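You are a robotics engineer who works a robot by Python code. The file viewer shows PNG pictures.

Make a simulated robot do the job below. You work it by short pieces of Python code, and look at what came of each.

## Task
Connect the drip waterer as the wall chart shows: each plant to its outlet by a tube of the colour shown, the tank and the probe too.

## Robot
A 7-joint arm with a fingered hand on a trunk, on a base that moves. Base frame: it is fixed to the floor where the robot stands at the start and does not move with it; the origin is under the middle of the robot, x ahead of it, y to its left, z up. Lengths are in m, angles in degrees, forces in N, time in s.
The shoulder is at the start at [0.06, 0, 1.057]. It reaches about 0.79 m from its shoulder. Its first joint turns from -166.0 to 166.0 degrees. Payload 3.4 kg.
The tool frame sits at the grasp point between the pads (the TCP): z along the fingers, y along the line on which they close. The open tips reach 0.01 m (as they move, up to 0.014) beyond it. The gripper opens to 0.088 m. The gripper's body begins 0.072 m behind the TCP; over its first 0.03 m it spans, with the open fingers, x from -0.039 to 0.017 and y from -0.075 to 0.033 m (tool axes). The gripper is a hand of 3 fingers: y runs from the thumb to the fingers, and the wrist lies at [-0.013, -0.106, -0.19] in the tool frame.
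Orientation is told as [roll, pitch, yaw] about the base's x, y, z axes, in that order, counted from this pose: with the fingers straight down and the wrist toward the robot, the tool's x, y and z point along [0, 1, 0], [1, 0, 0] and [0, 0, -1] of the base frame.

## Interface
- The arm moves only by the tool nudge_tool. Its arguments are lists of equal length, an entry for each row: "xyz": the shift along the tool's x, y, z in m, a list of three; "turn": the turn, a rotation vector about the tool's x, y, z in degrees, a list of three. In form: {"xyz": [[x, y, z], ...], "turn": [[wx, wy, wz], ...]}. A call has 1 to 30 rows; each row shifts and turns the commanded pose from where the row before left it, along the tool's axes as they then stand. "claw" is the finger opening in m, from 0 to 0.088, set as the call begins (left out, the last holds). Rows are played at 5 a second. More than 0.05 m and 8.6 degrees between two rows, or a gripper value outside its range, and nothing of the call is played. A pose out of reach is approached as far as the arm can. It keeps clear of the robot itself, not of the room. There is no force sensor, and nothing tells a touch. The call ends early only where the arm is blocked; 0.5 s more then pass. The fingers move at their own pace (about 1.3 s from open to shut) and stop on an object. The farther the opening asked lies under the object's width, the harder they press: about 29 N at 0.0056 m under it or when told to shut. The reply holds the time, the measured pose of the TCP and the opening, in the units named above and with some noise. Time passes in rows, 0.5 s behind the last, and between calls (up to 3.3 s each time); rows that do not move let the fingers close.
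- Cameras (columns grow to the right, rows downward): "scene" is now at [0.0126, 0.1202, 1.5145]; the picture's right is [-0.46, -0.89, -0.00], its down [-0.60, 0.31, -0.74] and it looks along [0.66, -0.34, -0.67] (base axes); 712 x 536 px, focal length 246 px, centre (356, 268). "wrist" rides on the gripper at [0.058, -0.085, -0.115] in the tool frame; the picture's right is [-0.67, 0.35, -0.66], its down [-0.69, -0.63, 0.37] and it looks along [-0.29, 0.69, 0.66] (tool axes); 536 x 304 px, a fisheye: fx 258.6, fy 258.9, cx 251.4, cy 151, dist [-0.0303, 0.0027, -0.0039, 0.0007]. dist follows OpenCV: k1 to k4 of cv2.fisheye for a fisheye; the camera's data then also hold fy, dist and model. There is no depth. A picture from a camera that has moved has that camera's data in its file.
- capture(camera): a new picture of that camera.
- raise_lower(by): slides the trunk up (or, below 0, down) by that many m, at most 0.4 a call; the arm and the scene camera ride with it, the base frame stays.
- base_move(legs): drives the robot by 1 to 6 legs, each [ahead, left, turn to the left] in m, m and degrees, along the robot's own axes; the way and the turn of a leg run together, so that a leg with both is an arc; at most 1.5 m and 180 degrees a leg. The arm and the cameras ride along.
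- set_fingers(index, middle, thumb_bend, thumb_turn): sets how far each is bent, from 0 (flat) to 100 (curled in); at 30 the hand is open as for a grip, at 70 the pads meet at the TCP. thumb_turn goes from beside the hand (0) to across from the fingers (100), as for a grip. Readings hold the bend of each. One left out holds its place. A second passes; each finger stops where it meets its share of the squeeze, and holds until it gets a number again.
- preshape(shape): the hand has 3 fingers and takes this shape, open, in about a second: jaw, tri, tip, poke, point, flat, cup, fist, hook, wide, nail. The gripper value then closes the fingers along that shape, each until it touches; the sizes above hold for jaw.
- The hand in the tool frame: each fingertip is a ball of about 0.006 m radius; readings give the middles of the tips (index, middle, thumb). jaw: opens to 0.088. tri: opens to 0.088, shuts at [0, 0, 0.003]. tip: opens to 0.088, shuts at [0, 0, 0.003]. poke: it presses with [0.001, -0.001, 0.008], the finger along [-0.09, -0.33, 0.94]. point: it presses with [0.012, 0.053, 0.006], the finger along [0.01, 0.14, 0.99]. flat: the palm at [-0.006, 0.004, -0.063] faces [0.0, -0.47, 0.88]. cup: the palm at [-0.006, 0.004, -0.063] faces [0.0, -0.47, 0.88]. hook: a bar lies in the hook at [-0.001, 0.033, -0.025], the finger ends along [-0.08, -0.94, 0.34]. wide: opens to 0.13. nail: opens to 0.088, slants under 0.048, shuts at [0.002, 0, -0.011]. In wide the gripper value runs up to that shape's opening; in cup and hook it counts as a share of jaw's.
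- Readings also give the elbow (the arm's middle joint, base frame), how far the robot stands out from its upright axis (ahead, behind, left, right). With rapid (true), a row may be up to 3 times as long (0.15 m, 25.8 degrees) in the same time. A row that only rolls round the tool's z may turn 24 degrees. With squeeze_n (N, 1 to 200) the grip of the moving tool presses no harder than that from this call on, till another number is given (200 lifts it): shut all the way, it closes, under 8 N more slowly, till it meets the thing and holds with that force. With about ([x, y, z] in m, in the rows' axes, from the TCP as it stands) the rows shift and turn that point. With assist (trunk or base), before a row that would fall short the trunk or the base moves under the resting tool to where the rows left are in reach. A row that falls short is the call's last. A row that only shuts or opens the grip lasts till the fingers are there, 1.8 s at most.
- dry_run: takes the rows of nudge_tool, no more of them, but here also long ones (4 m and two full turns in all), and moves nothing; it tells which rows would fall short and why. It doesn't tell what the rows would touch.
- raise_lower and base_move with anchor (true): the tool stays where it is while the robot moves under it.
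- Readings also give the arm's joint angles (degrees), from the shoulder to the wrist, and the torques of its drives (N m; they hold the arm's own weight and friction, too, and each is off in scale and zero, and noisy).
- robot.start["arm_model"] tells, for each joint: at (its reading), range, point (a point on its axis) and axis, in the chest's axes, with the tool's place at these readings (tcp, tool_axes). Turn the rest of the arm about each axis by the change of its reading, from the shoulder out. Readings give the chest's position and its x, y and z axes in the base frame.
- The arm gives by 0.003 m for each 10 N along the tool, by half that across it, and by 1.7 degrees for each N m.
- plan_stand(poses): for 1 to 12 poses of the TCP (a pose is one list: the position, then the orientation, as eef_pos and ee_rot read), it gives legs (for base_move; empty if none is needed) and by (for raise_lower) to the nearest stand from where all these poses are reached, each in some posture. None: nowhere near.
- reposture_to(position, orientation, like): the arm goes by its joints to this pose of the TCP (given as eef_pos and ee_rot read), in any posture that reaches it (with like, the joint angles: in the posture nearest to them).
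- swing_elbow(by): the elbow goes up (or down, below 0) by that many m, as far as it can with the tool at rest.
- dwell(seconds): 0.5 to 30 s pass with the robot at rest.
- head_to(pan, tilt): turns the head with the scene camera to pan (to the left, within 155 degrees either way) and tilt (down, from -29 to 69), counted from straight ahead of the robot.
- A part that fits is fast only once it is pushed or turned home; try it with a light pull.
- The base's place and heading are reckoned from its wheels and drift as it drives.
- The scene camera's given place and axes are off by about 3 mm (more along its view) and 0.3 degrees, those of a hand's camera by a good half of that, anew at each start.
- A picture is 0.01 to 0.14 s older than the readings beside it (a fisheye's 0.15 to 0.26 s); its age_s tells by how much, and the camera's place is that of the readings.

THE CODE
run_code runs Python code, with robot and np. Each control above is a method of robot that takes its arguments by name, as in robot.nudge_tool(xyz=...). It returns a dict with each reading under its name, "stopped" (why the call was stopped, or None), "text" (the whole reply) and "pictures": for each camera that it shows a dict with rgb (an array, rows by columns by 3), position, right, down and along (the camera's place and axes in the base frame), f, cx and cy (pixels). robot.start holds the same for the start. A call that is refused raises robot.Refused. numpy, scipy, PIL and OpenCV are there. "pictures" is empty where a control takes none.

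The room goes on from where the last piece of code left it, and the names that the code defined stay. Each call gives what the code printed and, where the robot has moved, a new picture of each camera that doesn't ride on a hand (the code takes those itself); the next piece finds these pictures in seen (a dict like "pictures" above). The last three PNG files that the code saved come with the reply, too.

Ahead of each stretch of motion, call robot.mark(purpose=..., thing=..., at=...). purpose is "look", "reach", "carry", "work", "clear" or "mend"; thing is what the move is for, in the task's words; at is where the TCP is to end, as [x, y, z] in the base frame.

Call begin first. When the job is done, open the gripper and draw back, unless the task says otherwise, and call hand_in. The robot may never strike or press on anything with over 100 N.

Request:
begin()

```text
The code runs in /workdir/runs/start0.
clock: 0.0
eef_pos: [0.1559, -0.2357, 1.1898]
ee_rot: [0.1, -0.1, 0.1]
finger_gap: 0.0876
shape: jaw
bend: [30.0, 30.0, 30.0, 97.0]
fingertips: [[0.0047, 0.0493, 0.0012], [-0.0094, 0.05, 0.0036], [0.0002, -0.0495, 0.0006]]
joint angles: [25.0, -32.7, -41.8, 104.2, 12.1, 84.7, -64.4]
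joint torques: [-0.03, 0.5, 2.5, -5.38, 0.55, -0.17, 0.05]
elbow: [-0.0582, 0.0302, 1.2908]
trunk travel left (down, up): [-0.53, 0.06]
robot x, y, heading: [0.0013, 0.001, 0.2]
stands out: [0.245, 0.245, 0.24, 0.296]
chest position: [-0.0006, 0.0004, 1.0565]
chest axes: [[1.0, 0.0, 0.0011], [0.0, 1.0, -0.0003], [-0.0011, 0.0003, 1.0]]
head pan, tilt: [-27.2, 42.1]
at 0 s; pictures: scene
```

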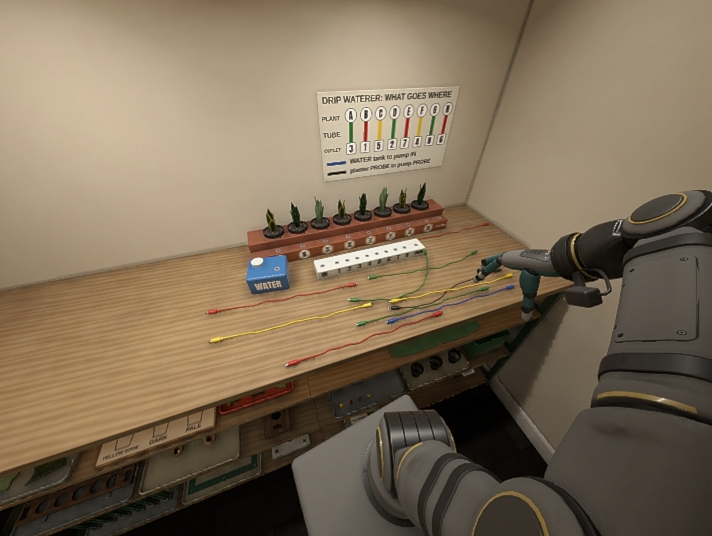

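```python
from PIL import Image
import cv2, json
print({k:v for k,v in robot.start.items() if k not in('pictures','text')})
r=robot.capture(camera='scene')
p=r['pictures']['scene']
print({k:v for k,v in p.items() if k!='rgb'})
def crop(img,box,s,name):
    im=Image.fromarray(img).crop(box); im=im.resize((int(im.width*s),int(im.height*s)),Image.LANCZOS); im.save(name)
crop(p['rgb'],(300,70,480,200),6,'a.png')
crop(p['rgb'],(190,170,550,380),4,'b.png')
w=robot.capture(camera='wrist')['pictures']['wrist']
print({k:v for k,v in w.items() if k!='rgb'})
crop(w['rgb'],(0,0,536,304),2,'c.png')
```

```text
{'stopped': None, 'clock': 0.0, 'eef_pos': [0.1559, -0.2357, 1.1898], 'ee_rot': [0.1, -0.1, 0.1], 'finger_gap': 0.0876, 'shape': 'jaw', 'bend': [30.0, 30.0, 30.0, 97.0], 'fingertips': [[0.0047, 0.0493, 0.0012], [-0.0094, 0.05, 0.0036], [0.0002, -0.0495, 0.0006]], 'joint angles': [25.0, -32.7, -41.8, 104.2, 12.1, 84.7, -64.4], 'joint torques': [-0.03, 0.5, 2.5, -5.38, 0.55, -0.17, 0.05], 'elbow': [-0.0582, 0.0302, 1.2908], 'trunk travel left (down, up)': [-0.53, 0.06], 'robot x, y, heading': [0.0013, 0.001, 0.2], 'stands out': [0.245, 0.245, 0.24, 0.296], 'chest position': [-0.0006, 0.0004, 1.0565], 'chest axes': [[1.0, 0.0, 0.0011], [0.0, 1.0, -0.0003], [-0.0011, 0.0003, 1.0]], 'head pan, tilt': [-27.2, 42.1], 'arm_model': {'at': [24.98, -32.69, -41.77, 104.2, 12.05, 84.66, -64.45], 'range': [[-164.0, 164.0], [-84.0, 118.0], [-147.0, 147.0], [2.0, 147.0], [-164.0, 164.0], [-115.0, 115.0], [-172.0, 172.0]], 'point': [[0.061, -0.0003, -0.1532], [0.0612, -0.0003, 0.0003], [0.023, 0.0175, 0.0661], [-0.0562, 0.0293, 0.2334], [-0.0303, -0.0598, 0.2829], [0.054, -0.2495, 0.3217], [0.096, -0.2495, 0.2657]], 'axis': [[-0.0011, 0.0003, -1.0], [0.4222, 0.9065, -0.0002], [-0.4887, 0.2278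, 0.8422], [0.8235, 0.4392, 0.3591], [0.3992, -0.8983, 0.1834], [0.7212, 0.4311, 0.5422], [0.6009, 0.0002, -0.7993]], 'slides': [False, False, False, False, False, False, False], 'tcp': [0.1596, -0.2368, 0.1317], 'tool_axes': [[0.0, 1.0, 0.0003], [1.0, 0.0, -0.0012], [-0.0012, 0.0003, -1.0]]}}
{'position': array([0.0126, 0.1202, 1.5145]), 'right': array([-4.573e-01, -8.893e-01, -2.000e-04]), 'down': array([-0.5953,  0.3064, -0.7428]), 'along': array([ 0.6606, -0.3395, -0.6695]), 'f': 246.3, 'cx': 356.0, 'cy': 268.0, 'age_s': 0.046}
{'position': array([ 0.072 , -0.1763,  1.3047]), 'right': array([ 0.3483, -0.6704,  0.6552]), 'down': array([-0.6289, -0.6854, -0.367 ]), 'along': array([ 0.6951, -0.2842, -0.6604]), 'f': 258.6, 'cx': 251.4, 'cy': 151.0, 'fy': 258.9, 'dist': array([-0.0303,  0.0027, -0.0039,  0.0007]), 'model': 'fisheye', 'age_s': 0.251}
at 0 s; pictures: a.png, b.png, c.png
```

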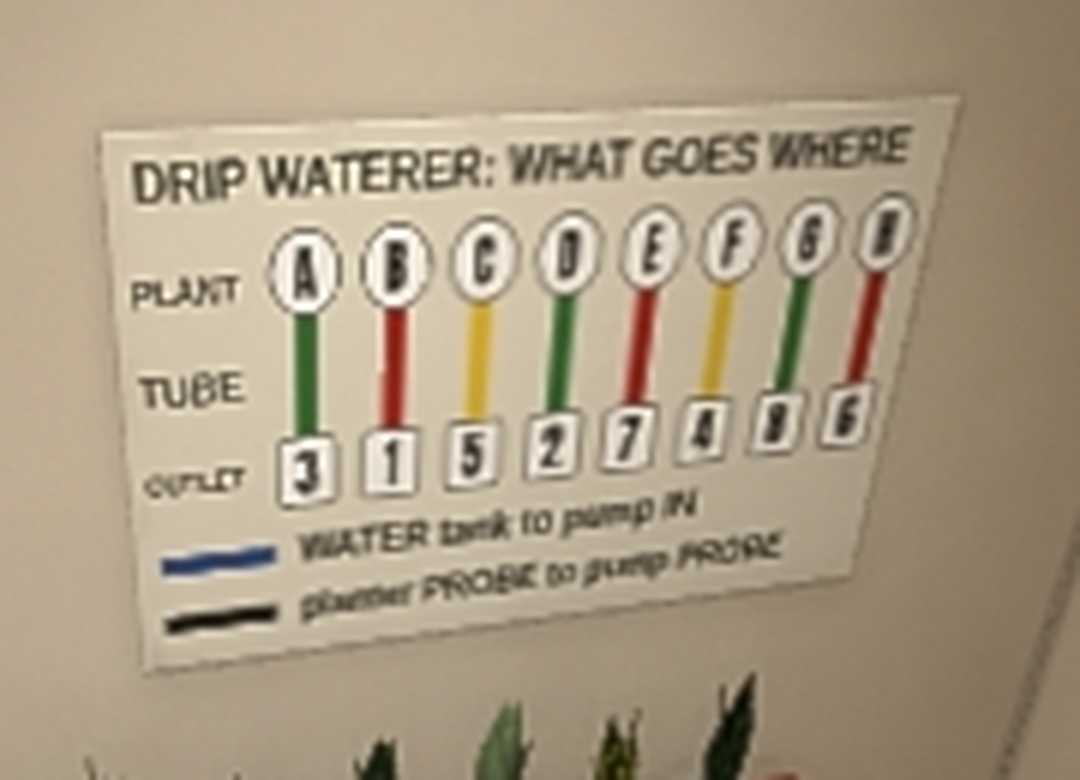

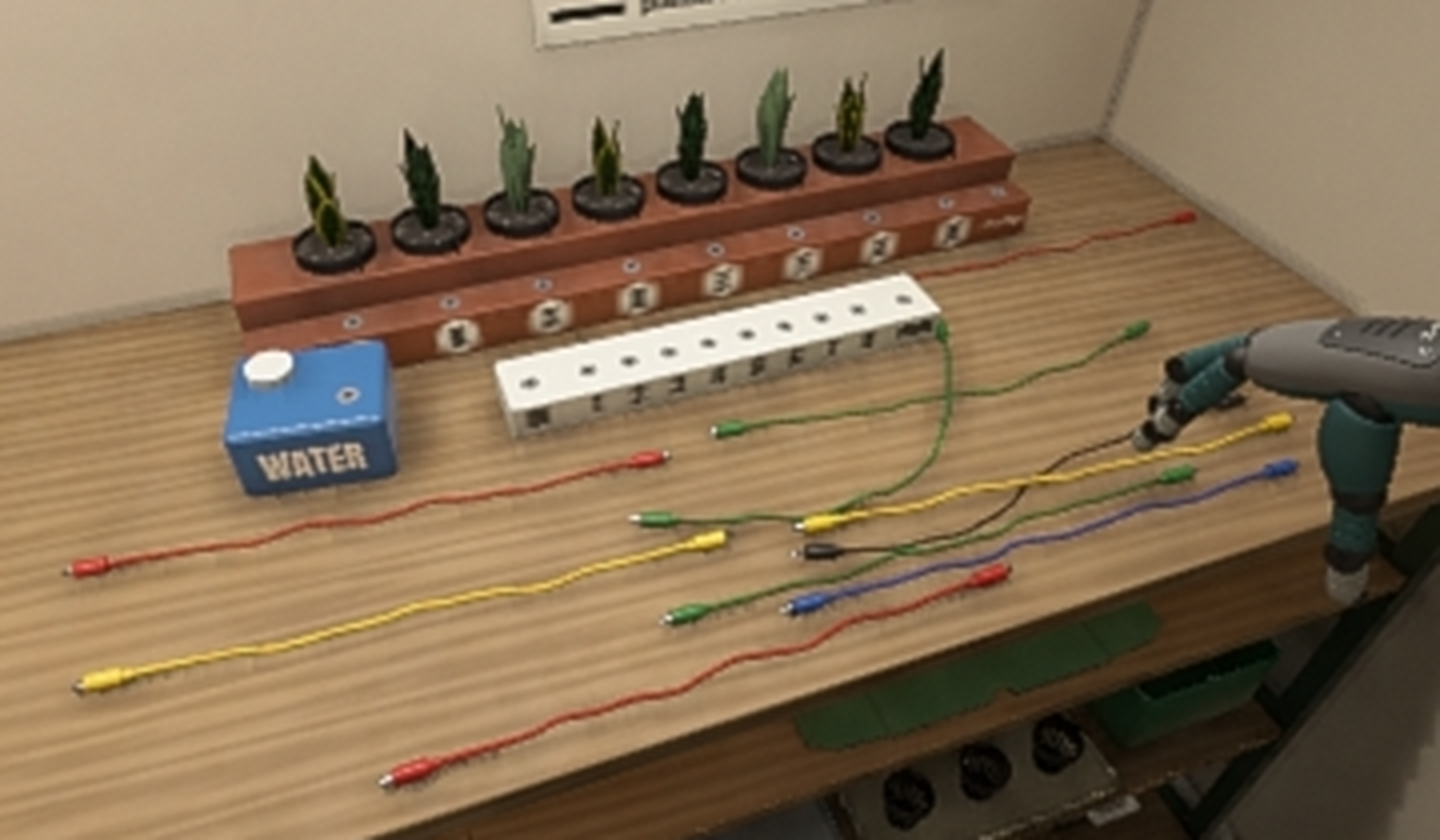

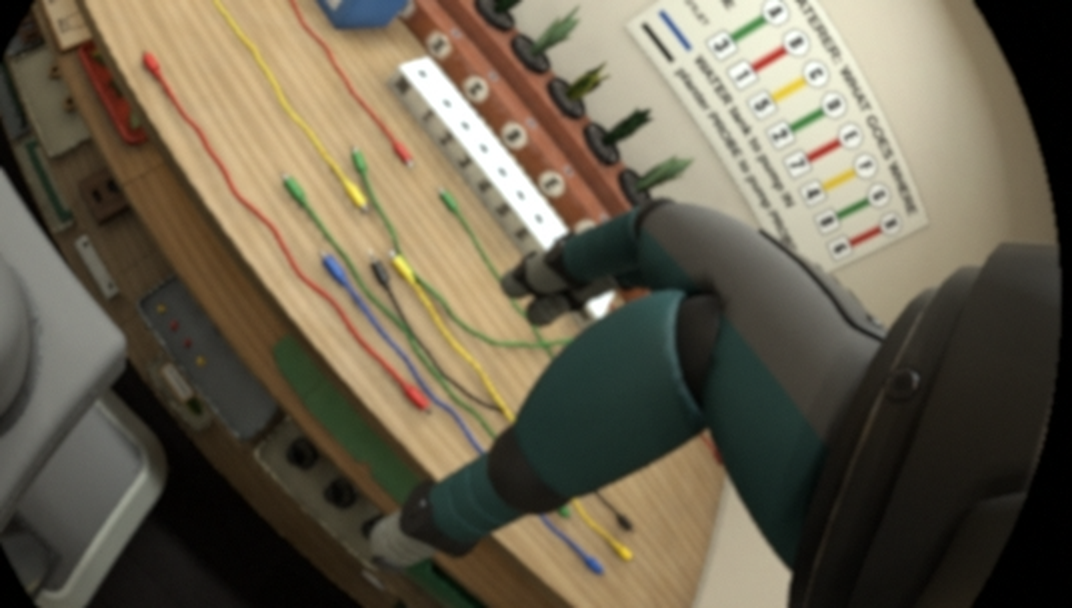

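```python
from scipy.spatial.transform import Rotation as Rot
np.set_printoptions(precision=4,suppress=True,linewidth=160)
def camR(c):
    M=np.array([c['right'],c['down'],c['along']],float).T
    U,S,Vt=np.linalg.svd(M); return U@Vt
def ray(c,u,v):
    if c.get('model')=='fisheye':
        x=(u-c['cx'])/c['f']; y=(v-c['cy'])/c['fy']; td=np.hypot(x,y); k=c['dist']; t=td
        for i in range(20):
            t=td/(1+k[0]*t**2+k[1]*t**4+k[2]*t**6+k[3]*t**8)
        d=np.array([np.sin(t)*x/max(td,1e-9),np.sin(t)*y/max(td,1e-9),np.cos(t)])
    else:
        d=np.array([(u-c['cx'])/c['f'],(v-c['cy'])/c['f'],1.]); d/=np.linalg.norm(d)
    return camR(c)@d
def proj(c,P):
    P=np.asarray(P,float); q=(P-c['position'])@camR(c)
    if c.get('model')=='fisheye':
        r=np.hypot(q[...,0],q[...,1]); t=np.arctan2(r,q[...,2]); k=c['dist']
        td=t*(1+k[0]*t**2+k[1]*t**4+k[2]*t**6+k[3]*t**8)
        return np.stack([c['cx']+c['f']*td*q[...,0]/np.maximum(r,1e-12),c['cy']+c['fy']*td*q[...,1]/np.maximum(r,1e-12)],-1)
    return np.stack([c['cx']+c['f']*q[...,0]/q[...,2],c['cy']+c['f']*q[...,1]/q[...,2]],-1)
def onz(c,u,v,z):
    d=ray(c,u,v); return c['position']+d*(z-c['position'][2])/d[2]
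def tri(obs):
    A=np.zeros((3,3));b=np.zeros(3)
    for c,u,v in obs:
        d=ray(c,u,v);M=np.eye(3)-np.outer(d,d);A+=M;b+=M@c['position']
    P=np.linalg.solve(A,b)
    return P,[np.round(proj(c,P)-[u,v],1) for c,u,v in obs]
def cap(cam,n=1):
    ps=[robot.capture(camera=cam)['pictures'][cam] for i in range(n)]
    c=dict(ps[-1]); c['rgb']=np.mean([q['rgb'].astype(float) for q in ps],0).round().astype(np.uint8)
    for k in('position','right','down','along'): c[k]=np.mean([q[k] for q in ps],0)
    return c
S0=cap('scene',8); W0=cap('wrist',8)
def sb(x,y): return (190+x/4-.375,170+y/4-.375)
def wc(x,y): return (x/2-.25,y/2-.25)
for n,a,b in [('redL',(408,772),(151,64)),('redR',(991,575),(416,397)),('blueL',(805,603),(333,267)),('blueR',(1280,469),(593,564)),('yelR',(1275,423),(622,550)),('y1R',(707,542),(356,195)),('r2R',(648,459),(402,152)),('g',(728,429),(449,201)),('IN',(530,383),(423,73)),('blk',(820,552),(380,272))]:
    print(n,*tri([(S0,*sb(*a)),(W0,*wc(*b))]))
crop(S0['rgb'],(240,195,460,300),7,'a.png')
```

```text
redL [0.3738 0.1267 0.8931] [array([-0.1, -0.8]), array([-0.8,  0.5])]
redR [ 0.3158 -0.3162  0.9056] [array([-0.1, -0.4]), array([-0.6,  0.4])]
blueL [ 0.3631 -0.1782  0.8992] [array([-0.1, -0.5]), array([-0.6,  0.4])]
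blueR [ 0.2807 -0.5875  0.9244] [array([ 0. , -0.1]), array([-0.2,  0.1])]
yelR [ 0.3182 -0.6275  0.9269] [array([-0.,  0.]), array([ 0., -0.])]
y1R [ 0.4497 -0.1417  0.8989] [array([-0. , -0.7]), array([-0.9,  0.5])]
r2R [ 0.5505 -0.1393  0.9019] [array([ 0. , -0.4]), array([-0.6,  0.2])]
g [ 0.5556 -0.2225  0.897 ] [array([ 0. , -0.5]), array([-0.6,  0.2])]
IN [ 0.6582 -0.0754  0.9319] [array([ 0.1, -0.6]), array([-0.8,  0.3])]
blk [ 0.3991 -0.216   0.8992] [array([-0. , -0.6]), array([-0.8,  0.4])]
at 0 s; pictures: a.png
```

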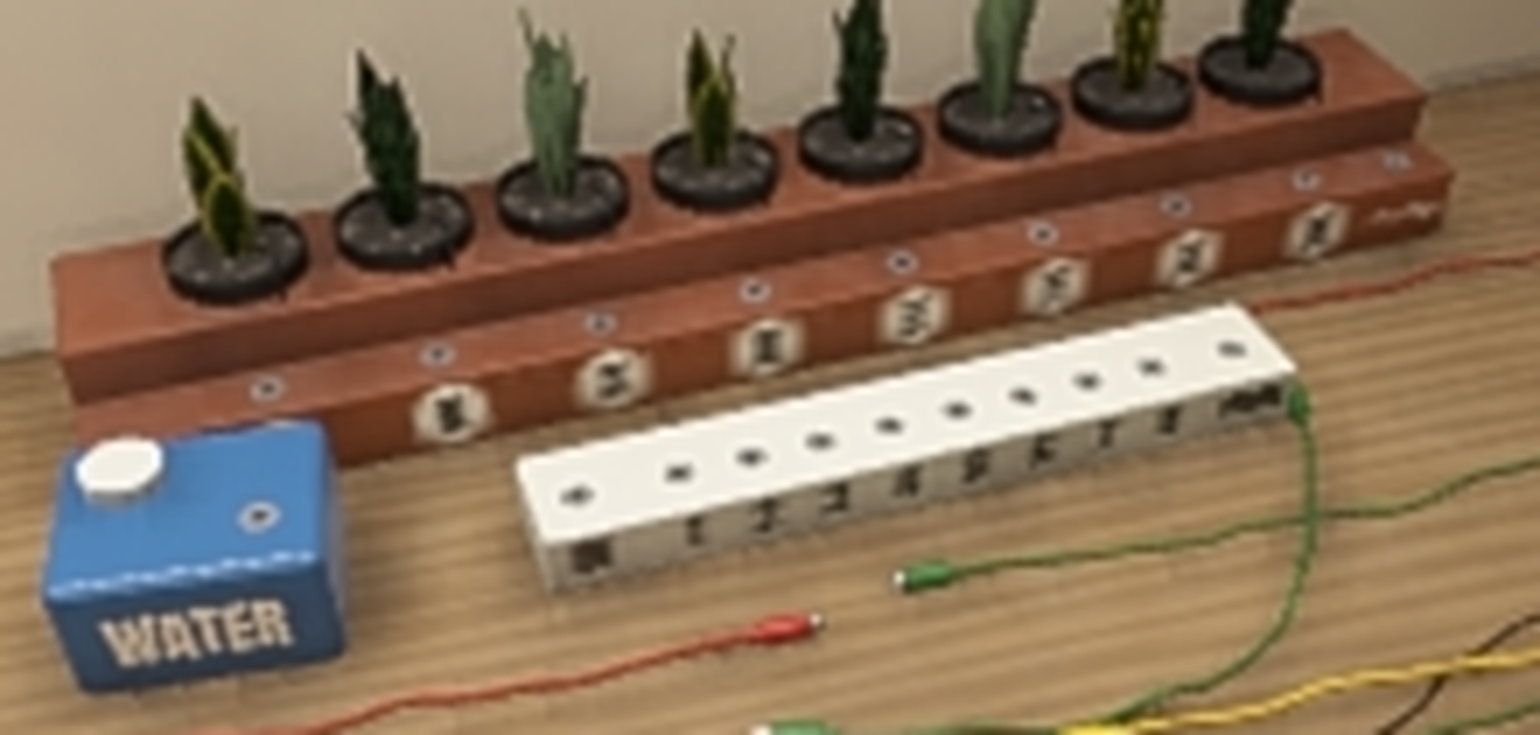

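```python
from PIL import ImageDraw
def topview(c,z,xr=(0.2,1.0),yr=(-0.95,0.45),res=0.001,grid=0.1,name='a.png',pts=None):
    xs=np.arange(xr[1],xr[0],-res); ys=np.arange(yr[1],yr[0],-res)
    X,Y=np.meshgrid(xs,ys,indexing='ij'); P=np.stack([X,Y,np.full_like(X,z)],-1)
    uv=proj(c,P).astype(np.float32)
    im=cv2.remap(c['rgb'],uv[...,0],uv[...,1],cv2.INTER_CUBIC)
    I=Image.fromarray(im); d=ImageDraw.Draw(I,'RGBA')
    if grid:
        for x in np.arange(np.ceil(xr[0]/grid)*grid,xr[1],grid):
            r=(xr[1]-x)/res; d.line([(0,r),(I.width,r)],fill=(0,255,255,60)); d.text((2,r-10),'%.3f'%x,fill=(255,255,255))
        for y in np.arange(np.ceil(yr[0]/grid)*grid,yr[1],grid):
            r=(yr[1]-y)/res; d.line([(r,0),(r,I.height)],fill=(0,255,255,60)); d.text((r+2,2),'%.3f'%y,fill=(255,255,255))
    for p in (pts or []):
        a=(yr[1]-p[1])/res;b=(xr[1]-p[0])/res; d.ellipse([a-3,b-3,a+3,b+3],outline=(255,0,255))
    if name: I.save(name)
    return im
topview(S0,0.893,name='a.png');topview(W0,0.893,name='b.png');
```

```text
at 0 s; pictures: a.png, b.png
```

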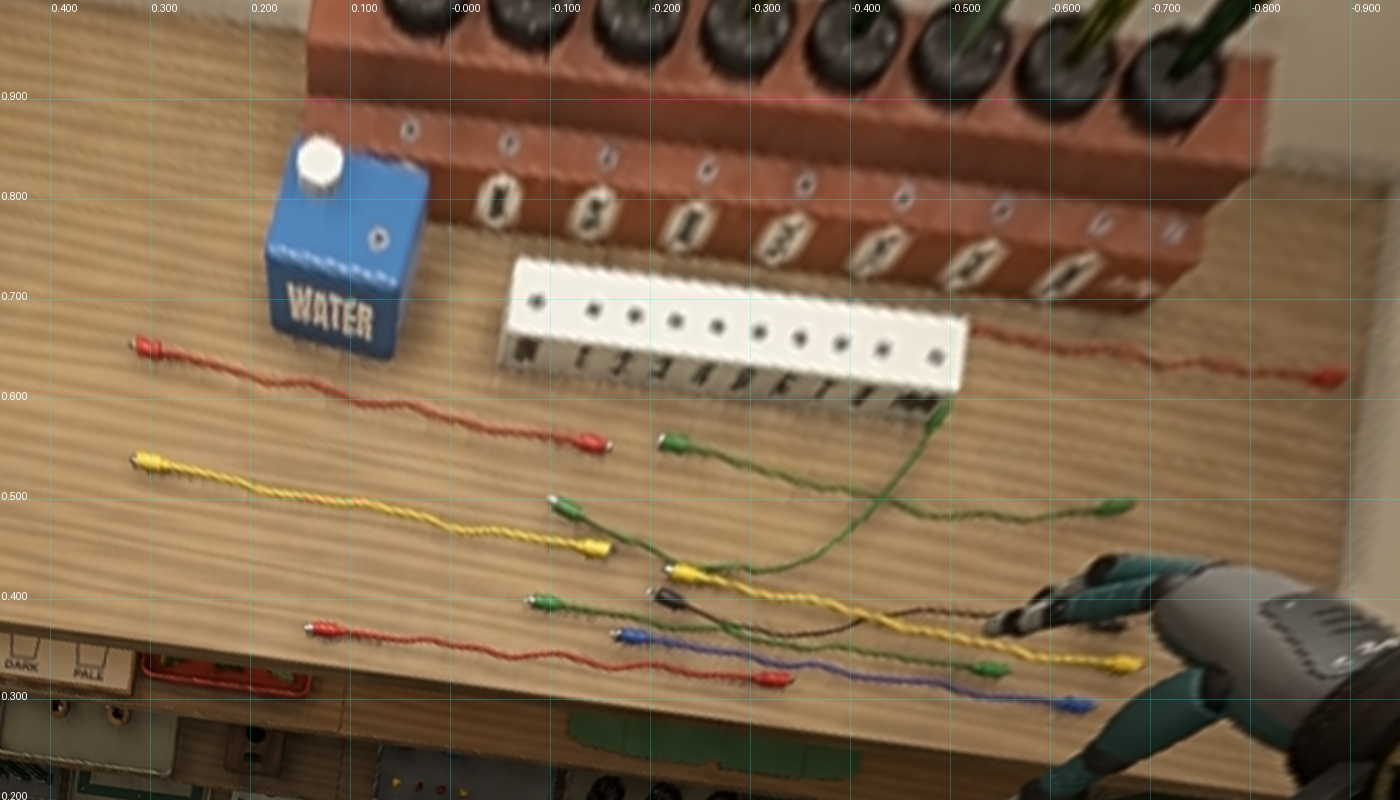

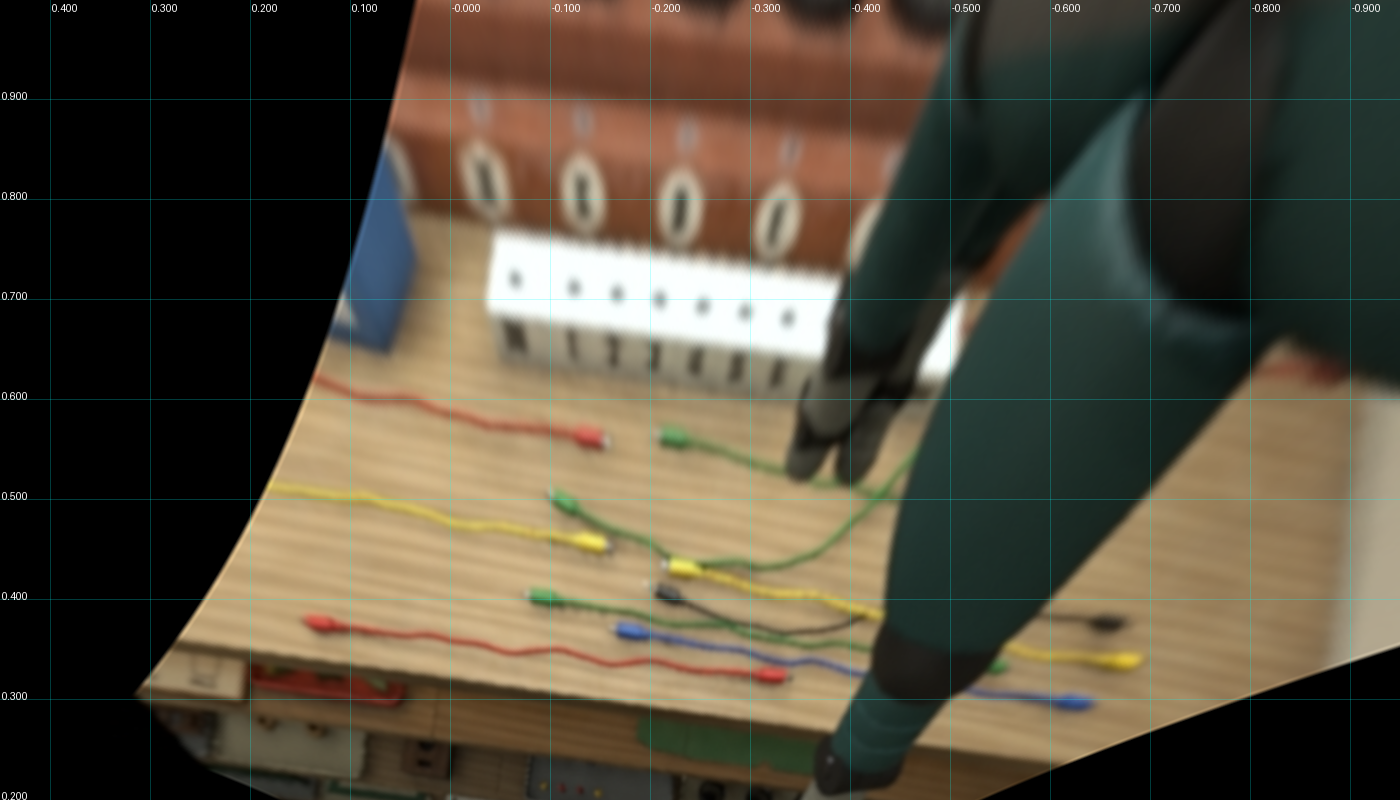

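```python
AM=robot.start['arm_model']
q0=np.array(AM['at']);JP=np.array(AM['point']);JA=np.array(AM['axis']);JA/=np.linalg.norm(JA,axis=1)[:,None];JR=np.array(AM['range'])
T0p=np.array(AM['tcp']);T0R=np.array(AM['tool_axes']).T
U_,_,V_=np.linalg.svd(T0R);T0R=U_@V_
R0=np.array([[0,1,0],[1,0,0],[0,0,-1.]]).T
def rpy2R(e): return Rot.from_euler('xyz',e,degrees=True).as_matrix()@R0
def R2rpy(R): return Rot.from_matrix(R@R0.T).as_euler('xyz',degrees=True)
def rodr(a,t):
    K=np.array([[0,-a[2],a[1]],[a[2],0,-a[0]],[-a[1],a[0],0]]); return np.eye(3)+np.sin(t)*K+(1-np.cos(t))*K@K
def fk(q,full=False):
    R=np.eye(3);t=np.zeros(3);pts=[];axs=[]
    for i in range(7):
        pts.append(R@JP[i]+t);axs.append(R@JA[i])
        Ri=rodr(JA[i],np.radians(q[i]-q0[i])); t=R@(JP[i]-Ri@JP[i])+t; R=R@Ri
    if full: return R@T0p+t,R@T0R,np.array(pts),np.array(axs)
    return R@T0p+t,R@T0R
def ik(p,R,qs,it=60):
    q=np.array(qs,float)
    for k in range(it):
        pp,RR,pts,axs=fk(q,True)
        e=np.r_[p-pp,0.2*Rot.from_matrix(R@RR.T).as_rotvec()]
        if np.linalg.norm(e)<2e-4: break
        J=np.vstack([np.cross(axs,pp-pts).T,0.2*axs.T])
        dq=np.degrees(J.T@np.linalg.solve(J@J.T+1e-4*np.eye(6),e)); m=np.abs(dq).max()
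        if m>15:dq*=15/m
        q=np.clip(q+dq,JR[:,0],JR[:,1])
    return q,np.linalg.norm(e)
print(np.linalg.norm(JP[3]-JP[1]),np.linalg.norm(JP[5]-JP[3]))
TH=np.radians(-7.25)
def Rz(d): return rodr([0,0,1],np.radians(d))
def Rx(d): return rodr([1,0,0],np.radians(d))
def Ry(d): return rodr([0,1,0],np.radians(d))
RT=Rz(-7.25)
def s7(x,y): return (240+(x+.5)/7-.5,195+(y+.5)/7-.5)
pix={'IN':(577,494),'1':(679,473),'2':(751,457),'3':(820,441),'4':(889,425),'5':(957,410),'6':(1022,396),'7':(1087,381),'8':(1151,367),'PP':(1232,348),
'A':(267,388),'B':(438,354),'C':(599,322),'D':(754,290),'E':(901,261),'F':(1042,232),'G':(1177,205),'H':(1305,180),'PL':(1396,160),'T':(258,516)}
SK={}
for k,v in pix.items():
    SK[k]=onz(S0,*s7(*v),0.93 if k!='T' else 0.965); print(k,SK[k],RT.T@SK[k])
for k,v in {'pumpFLbot':(553,590),'pumpFLtop':(543,541),'pumpBLtop':(516,459),'plFRbot':(1444,230),'plFRtop':(1452,173),'plBRtop':(1416,140),'plUpFR':(1427,99),'tankFRbot':(345,655),'tankFRtop':(330,552)}.items():
    print(k,[np.round(RT.T@onz(S0,*s7(*v),z),3) for z in (0.887,0.93,0.965)])
```

```text
0.26266809855785683 0.31252259118342146
IN [ 0.6588 -0.0747  0.93  ] [0.663  0.0091 0.93  ]
1 [ 0.65   -0.1279  0.93  ] [ 0.661  -0.0448  0.93  ]
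2 [ 0.6445 -0.1668  0.93  ] [ 0.6604 -0.0841  0.93  ]
3 [ 0.6396 -0.2051  0.93  ] [ 0.6604 -0.1227  0.93  ]
4 [ 0.6346 -0.2442  0.93  ] [ 0.6604 -0.1622  0.93  ]
5 [ 0.629  -0.2833  0.93  ] [ 0.6598 -0.2016  0.93  ]
6 [ 0.6233 -0.3212  0.93  ] [ 0.6589 -0.24    0.93  ]
7 [ 0.6182 -0.3604  0.93  ] [ 0.6588 -0.2795  0.93  ]
8 [ 0.6125 -0.3994  0.93  ] [ 0.6581 -0.3189  0.93  ]
PP [ 0.6062 -0.4507  0.93  ] [ 0.6582 -0.3706  0.93  ]
A [0.8198 0.0449 0.93  ] [0.8075 0.148  0.93  ]
B [ 0.8067 -0.0487  0.93  ] [0.8064 0.0535 0.93  ]
C [ 0.7938 -0.141   0.93  ] [ 0.8052 -0.0397  0.93  ]
D [ 0.7819 -0.2347  0.93  ] [ 0.8052 -0.1341  0.93  ]
E [ 0.7688 -0.327   0.93  ] [ 0.8039 -0.2274  0.93  ]
F [ 0.7568 -0.4202  0.93  ] [ 0.8038 -0.3214  0.93  ]
G [ 0.744 -0.513  0.93 ] [ 0.8028 -0.415   0.93  ]
H [ 0.7308 -0.6043  0.93  ] [ 0.8013 -0.5073  0.93  ]
PL [ 0.7233 -0.6734  0.93  ] [ 0.8025 -0.5768  0.93  ]
T [0.6747 0.0777 0.965 ] [0.6595 0.1622 0.965 ]
pumpFLbot [array([0.643, 0.031, 0.887]), array([0.599, 0.037, 0.93 ]), array([0.563, 0.042, 0.965])]
pumpFLtop [array([0.681, 0.027, 0.887]), array([0.634, 0.034, 0.93 ]), array([0.596, 0.039, 0.965])]
pumpBLtop [array([0.753, 0.026, 0.887]), array([0.701, 0.032, 0.93 ]), array([0.659, 0.038, 0.965])]
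plFRbot [array([ 0.774, -0.606,  0.887]), array([ 0.721, -0.556,  0.93 ]), array([ 0.677, -0.516,  0.965])]
plFRtop [array([ 0.833, -0.655,  0.887]), array([ 0.776, -0.601,  0.93 ]), array([ 0.73 , -0.558,  0.965])]
plBRtop [array([ 0.881, -0.658,  0.887]), array([ 0.82 , -0.604,  0.93 ]), array([ 0.771, -0.561,  0.965])]
plUpFR [array([ 0.929, -0.7  ,  0.887]), array([ 0.865, -0.644,  0.93 ]), array([ 0.813, -0.598,  0.965])]
tankFRbot [array([0.633, 0.139, 0.887]), array([0.59 , 0.138, 0.93 ]), array([0.554, 0.137, 0.965])]
tankFRtop [array([0.711, 0.135, 0.887]), array([0.662, 0.134, 0.93 ]), array([0.623, 0.134, 0.965])]
at 0 s; pictures: none, as the robot has not moved
```

```python
crop(S0['rgb'],(200,300,600,536),3.6,'a.png')
crop(W0['rgb'],(0,0,300,304),3.6,'b.png')
crop(S0['rgb'],(335,240,525,335),8,'c.png')
```

```text
at 0 s; pictures: a.png, b.png, c.png
```

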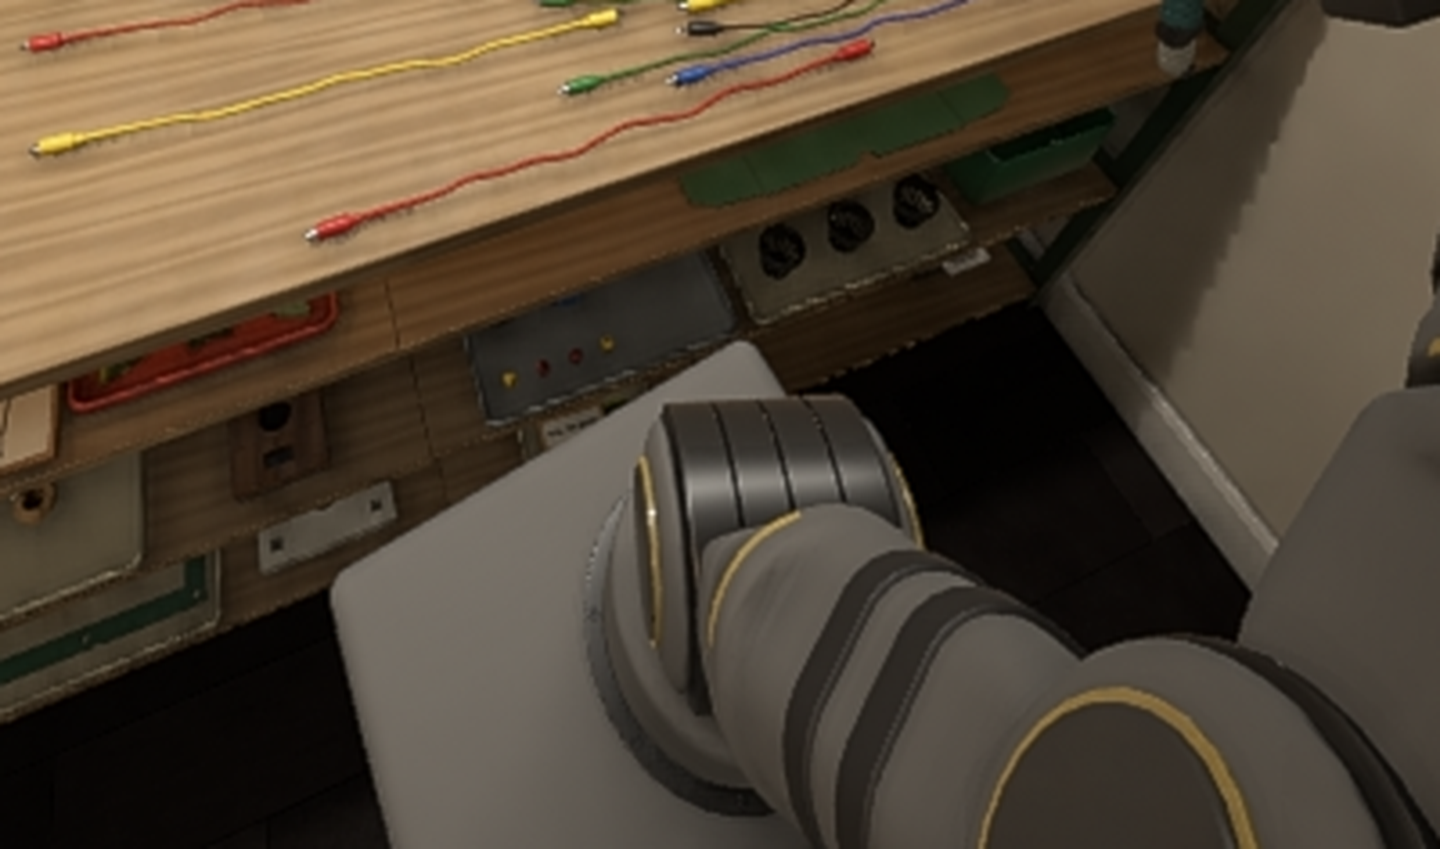

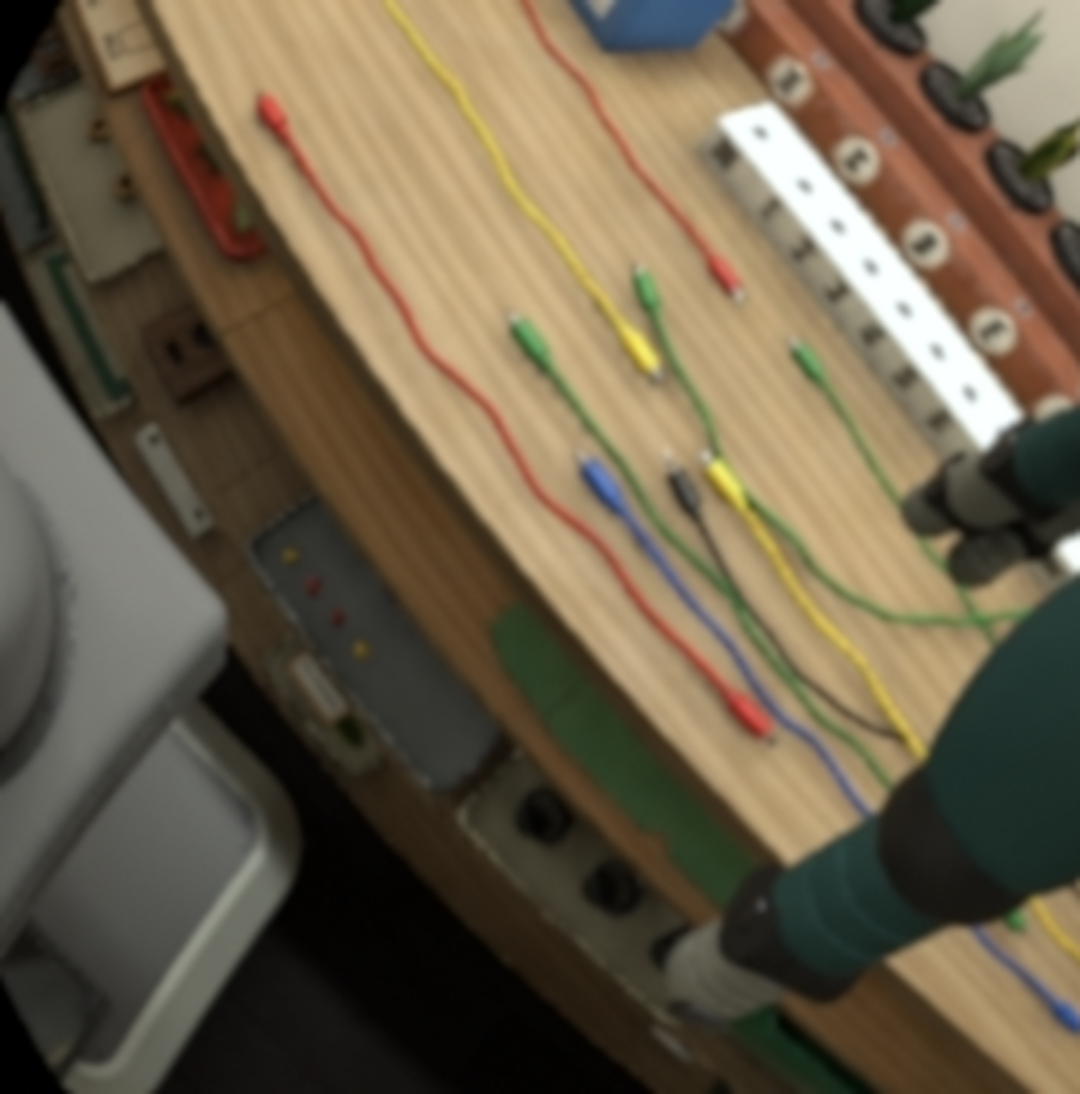

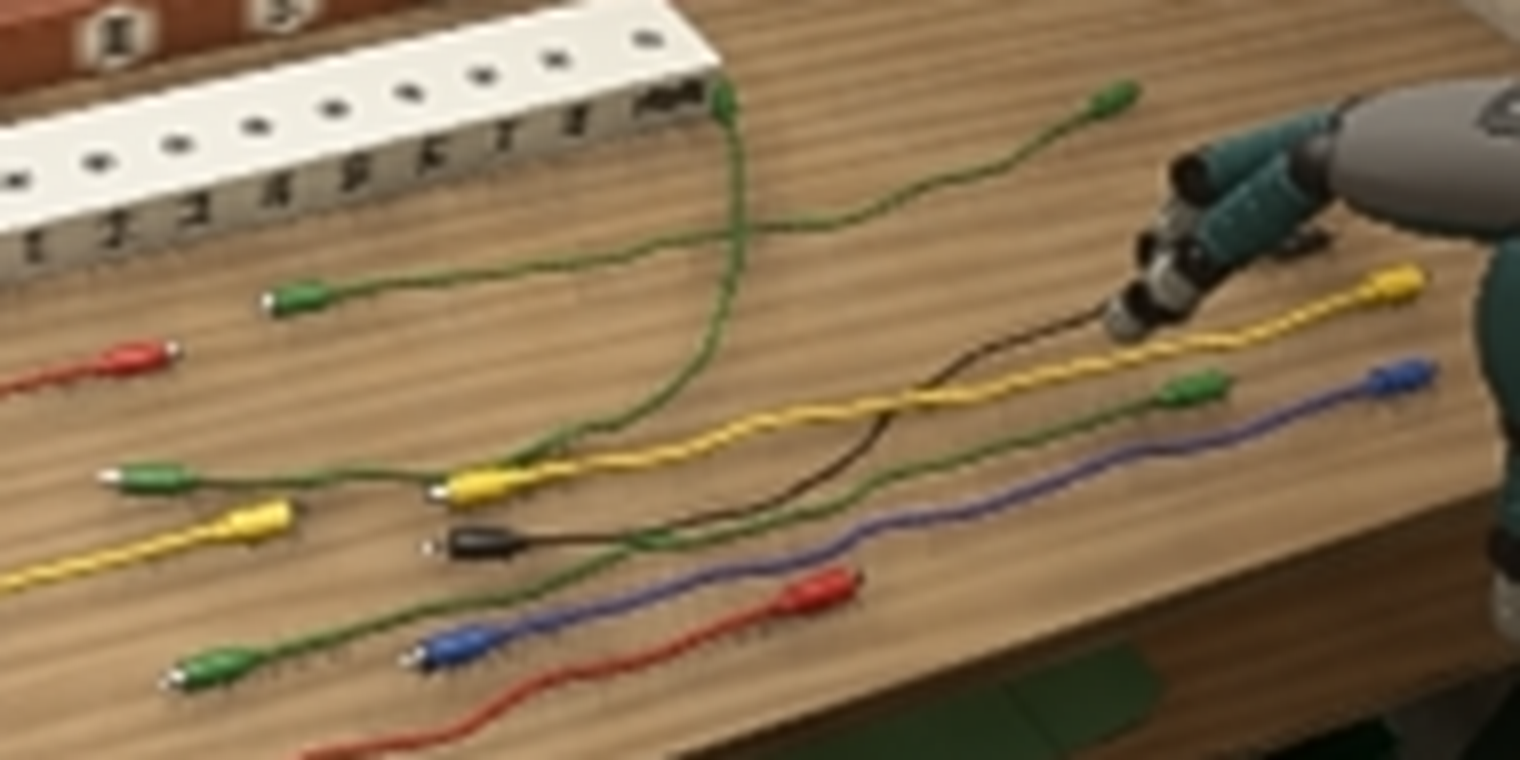

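```python
RT=Rz(-8)
def a36(x,y): return (200+(x+.5)/3.6-.5,300+(y+.5)/3.6-.5)
def b36(x,y): return ((x+.5)/3.6-.5,(y+.5)/3.6-.5)
for n,a,b in [('seam',(398,346),(222,332)),('tray',(490,428),(250,548)),('tray2',(757,323),(460,817)),('plate',(384,505),(202,519)),('trunkcorner',(745,341),(226,615))]:
    P,e=tri([(S0,*a36(*a)),(W0,*b36(*b))]);print(n,P,RT.T@P,e)
def pickR(typ,pin_az,alpha):
    # pin_az: azimuth of pin direction (deg); returns tool rotation
    p=np.array([np.cos(np.radians(pin_az)),np.sin(np.radians(pin_az)),0]);dn=np.array([0,0,-1.]);a=np.radians(alpha)
    z=np.cos(a)*p+np.sin(a)*dn
    x=np.sin(a)*p-np.cos(a)*dn
    if typ=='N': x=-x
    return np.array([x,np.cross(z,x),z]).T
def insR(typ,yaw,alpha):
    return Rz(yaw)@Rx(-alpha if typ=='P' else alpha)@R0
rng=np.random.default_rng(0)
def allik(p,R,chest=np.array([0.045,0,1.0565]),hd=-8,n=25):
    pc=Rz(hd).T@(np.array(p)-chest);Rc=Rz(hd).T@R;out=[]
    for i in range(n):
        q,e=ik(pc,Rc,q0+(rng.normal(size=7)*35 if i else 0))
        if e<5e-4:
            m=np.min(np.minimum(q-JR[:,0],JR[:,1]-q)); el=fk(q,True)[2][3]
            out.append((m,q,el))
    return out
def show(n,p,R,**k):
    o=[x for x in allik(p,R,**k) if x[2][2]>0.03]
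    if not o: print(n,'none');return
    o.sort(key=lambda x:np.linalg.norm(x[1]-q0)-1*min(x[0],25)); m,q,el=o[0]; print(n,len(o),round(m),np.round(q),el.round(2))
show('R1 left P',[.655,.305,.895],pickR('P',78,45))
show('R1 right N',[.555,-.143,.895],pickR('N',-100,50))
show('R1 right P',[.555,-.143,.895],pickR('P',-100,45))
show('G1 left N',[.557,-.222,.895],pickR('N',80,50))
show('G1 left P',[.557,-.222,.895],pickR('P',80,45))
show('toward robot P',[.45,-.1,.895],pickR('P',172,45))
show('toward robot N',[.45,-.1,.895],pickR('N',172,45))
for yaw in(0,30,60,82,110): show('B P %d'%yaw,[.807,-.049,.95],insR('P',yaw,45))
for yaw in(0,-30,-60,-98,-130): show('B N %d'%yaw,[.807,-.049,.95],insR('N',yaw,50))
for yaw in(0,30,60,82,110): show('1 P %d'%yaw,[.65,-.128,.95],insR('P',yaw,45))
for yaw in(0,-30,-60,-98,-130): show('1 N %d'%yaw,[.65,-.128,.95],insR('N',yaw,50))
```

```text
seam [0.3505 0.1083 0.704 ] [0.332 0.156 0.704] [array([-0.2, -0.7]), array([-0.6,  0.5])]
tray [0.3511 0.0411 0.4001] [0.342  0.0896 0.4001] [array([-0.6, -1.8]), array([-1.2,  1.3])]
tray2 [ 0.3044 -0.2927  0.4   ] [ 0.3421 -0.2475  0.4   ] [array([-0.5, -0.9]), array([-0.7,  0.9])]
plate [0.4141 0.1828 0.1249] [0.3846 0.2387 0.1249] [array([-0.4, -1.5]), array([-0.9,  1. ])]
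trunkcorner [ 0.1674 -0.093   0.9012] [ 0.1787 -0.0688  0.9012] [array([-0.5, -0.9]), array([-0.9,  1.1])]
R1 left P 20 60 [-11.  51.  30.  87.  34. -12.   2.] [0.27 0.06 0.14]
R1 right N 22 31 [-67.  62. -74. 116.  60.  13. -43.] [0.18 0.2  0.11]
R1 right P none
G1 left N none
G1 left P 24 51 [ 32.  48.  -8.  86.  74.  64. -67.] [ 0.24 -0.12  0.15]
toward robot P 21 9 [ 20.  59.   6.  65.  22. 106. -93.] [ 0.29 -0.08  0.11]
toward robot N 15 20 [-19.  50. -16.  80. -23.  95.  84.] [0.27 0.06 0.14]
B P 0 none
B P 30 20 47 [-21.  62. -26.  49.   8.  18. -41.] [0.29 0.07 0.1 ]
B P 60 18 49 [   5.   59.   11.   51.   35.   24. -113.] [ 0.3  -0.01  0.11]
B P 82 none
B P 110 none
B N 0 none
B N -30 18 48 [  3.  62.  -3.  50.  68.  27. -16.] [ 0.31 -0.02  0.09]
B N -60 20 61 [ -6.  53.  -2.  66. 103.  -9. -32.] [0.29 0.02 0.13]
B N -98 7 26 [-12.  75.  18.  28. 101. -63. -29.] [0.31 0.06 0.04]
B N -130 none
1 P 0 23 53 [-53.  52. -62.  94.   4.  15.  -7.] [0.22 0.15 0.15]
1 P 30 22 40 [ -3.  25.  -5. 107.  13.  -8. -68.] [0.2  0.   0.22]
1 P 60 21 44 [  61.   47.   63.  103.  -10.    8. -100.] [ 0.18 -0.16  0.17]
1 P 82 12 6 [  33.   38.   19.   89.   59.   46. -166.] [ 0.22 -0.09  0.19]
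1 P 110 10 10 [  38.   59.   34.   58.   29.   74. -162.] [ 0.26 -0.13  0.11]
1 N 0 20 48 [ 22.  53.  -3.  66.  70.  67. -48.] [ 0.27 -0.09  0.13]
1 N -30 23 48 [ 12.  35.  -9.  99.  99.  40. -59.] [ 0.23 -0.04  0.19]
1 N -60 22 34 [ 41.  31.  37. 113.  24. -21.  24.] [ 0.2  -0.09  0.21]
1 N -98 14 43 [  8.  33.  20. 104.  82. -52.   8.] [ 0.23 -0.01  0.2 ]
1 N -130 5 11 [127. -73. 109.  74.   7.  58. 150.] [0.24 0.18 0.06]
at 0 s; pictures: none, as the robot has not moved
```

```python
LOG=[]
def brief(r):
    print('t',r['clock'],'stop',r['stopped'],'pos',r['eef_pos'],'rot',r['ee_rot'],'gap',r['finger_gap'],'bend',r['bend'],'q',r['joint angles'],'elbow',r['elbow'],'base',r['robot x, y, heading'])
robot.mark(purpose='reach',thing='green tube for plant A',at=[0.18,-0.23,1.19])
r=robot.base_move(legs=[[0.056,0.024,-8.2]]);brief(r);print(r['text'])
rc=robot.capture(camera='wrist');print(rc.keys())
S1=cap('scene',6);W1=cap('wrist',6)
```

```text
t 1.1 stop None pos [0.1787, -0.2365, 1.1887] rot [0.0, -0.2, -8.1] gap 0.0877 bend [30.0, 30.0, 30.0, 97.0] q [25.0, -32.8, -41.9, 104.2, 12.0, 84.7, -64.5] elbow [0.0052, 0.0577, 1.2885] base [0.0613, 0.0202, -8.0]
clock: 1.1
eef_pos: [0.1787, -0.2365, 1.1887]
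ee_rot: [0.0, -0.2, -8.1]
finger_gap: 0.0877
shape: jaw
bend: [30.0, 30.0, 30.0, 97.0]
fingertips: [[0.0047, 0.0493, 0.0012], [-0.0094, 0.05, 0.0036], [0.0002, -0.0495, 0.0006]]
joint angles: [25.0, -32.8, -41.9, 104.2, 12.0, 84.7, -64.5]
joint torques: [-0.32, 0.85, 2.68, -5.47, 0.7, -0.16, 0.02]
elbow: [0.0052, 0.0577, 1.2885]
trunk travel left (down, up): [-0.53, 0.06]
robot x, y, heading: [0.0613, 0.0202, -8.0]
stands out: [0.264, 0.272, 0.277, 0.296]
chest position: [0.0549, 0.0194, 1.0564]
chest axes: [[0.9902, -0.1397, 0.0019], [0.1397, 0.9902, 0.0001], [-0.0019, 0.0001, 1.0]]
head pan, tilt: [-27.2, 42.1]
dict_keys(['stopped', 'text', 'taken', 'pictures'])
at 1 s; pictures: scene
```

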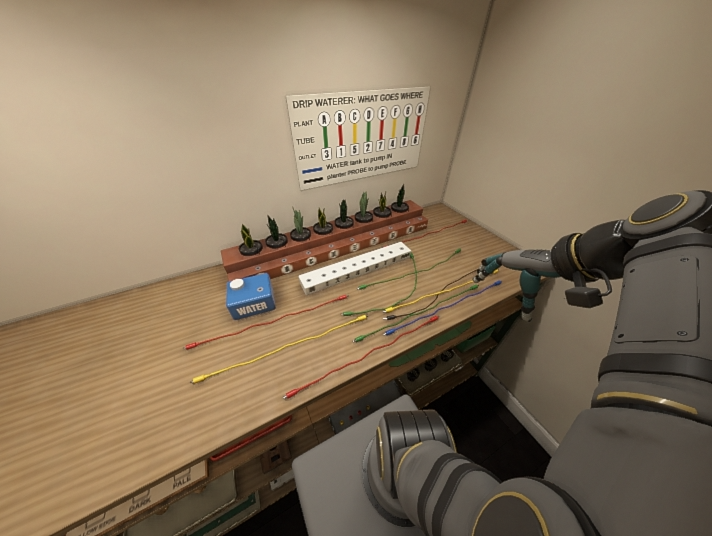

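```python
print(rc['text'],rc['taken'])
ps=[robot.capture(camera='wrist')['pictures']['wrist'] for i in range(12)]
print(np.std([p['position'] for p in ps],0),np.std([p['along'] for p in ps],0),np.mean([p['position'] for p in ps],0))
print(np.std([p['rgb'].astype(float) for p in ps],0).mean())
Rt=rpy2R(r['ee_rot']);print(Rt.T@(W1['position']-np.array(r['eef_pos'])),'\n',Rt.T@camR(W1))
Rt=rpy2R(robot.start['ee_rot']);print(Rt.T@(W0['position']-np.array(robot.start['eef_pos'])),'\n',Rt.T@camR(W0))
crop(S1['rgb'],(215,180,475,330),6,'a.png')
crop(S1['rgb'],(280,80,440,195),7,'b.png')
crop(W1['rgb'],(0,0,536,304),2.5,'c.png')
```

```text
taken 
[0. 0. 0.] [0. 0. 0.] [ 0.1011 -0.1656  1.3031]
5.067571530591036
[ 0.0593 -0.0864 -0.1147] 
 [[-0.669  -0.6867 -0.2845]
 [ 0.3502 -0.6288  0.6943]
 [-0.6556  0.3648  0.6611]]
[ 0.0597 -0.0836 -0.1149] 
 [[-0.6699 -0.6849 -0.2866]
 [ 0.3483 -0.6307  0.6934]
 [-0.6557  0.3647  0.6611]]
at 1 s; pictures: a.png, b.png, c.png
```

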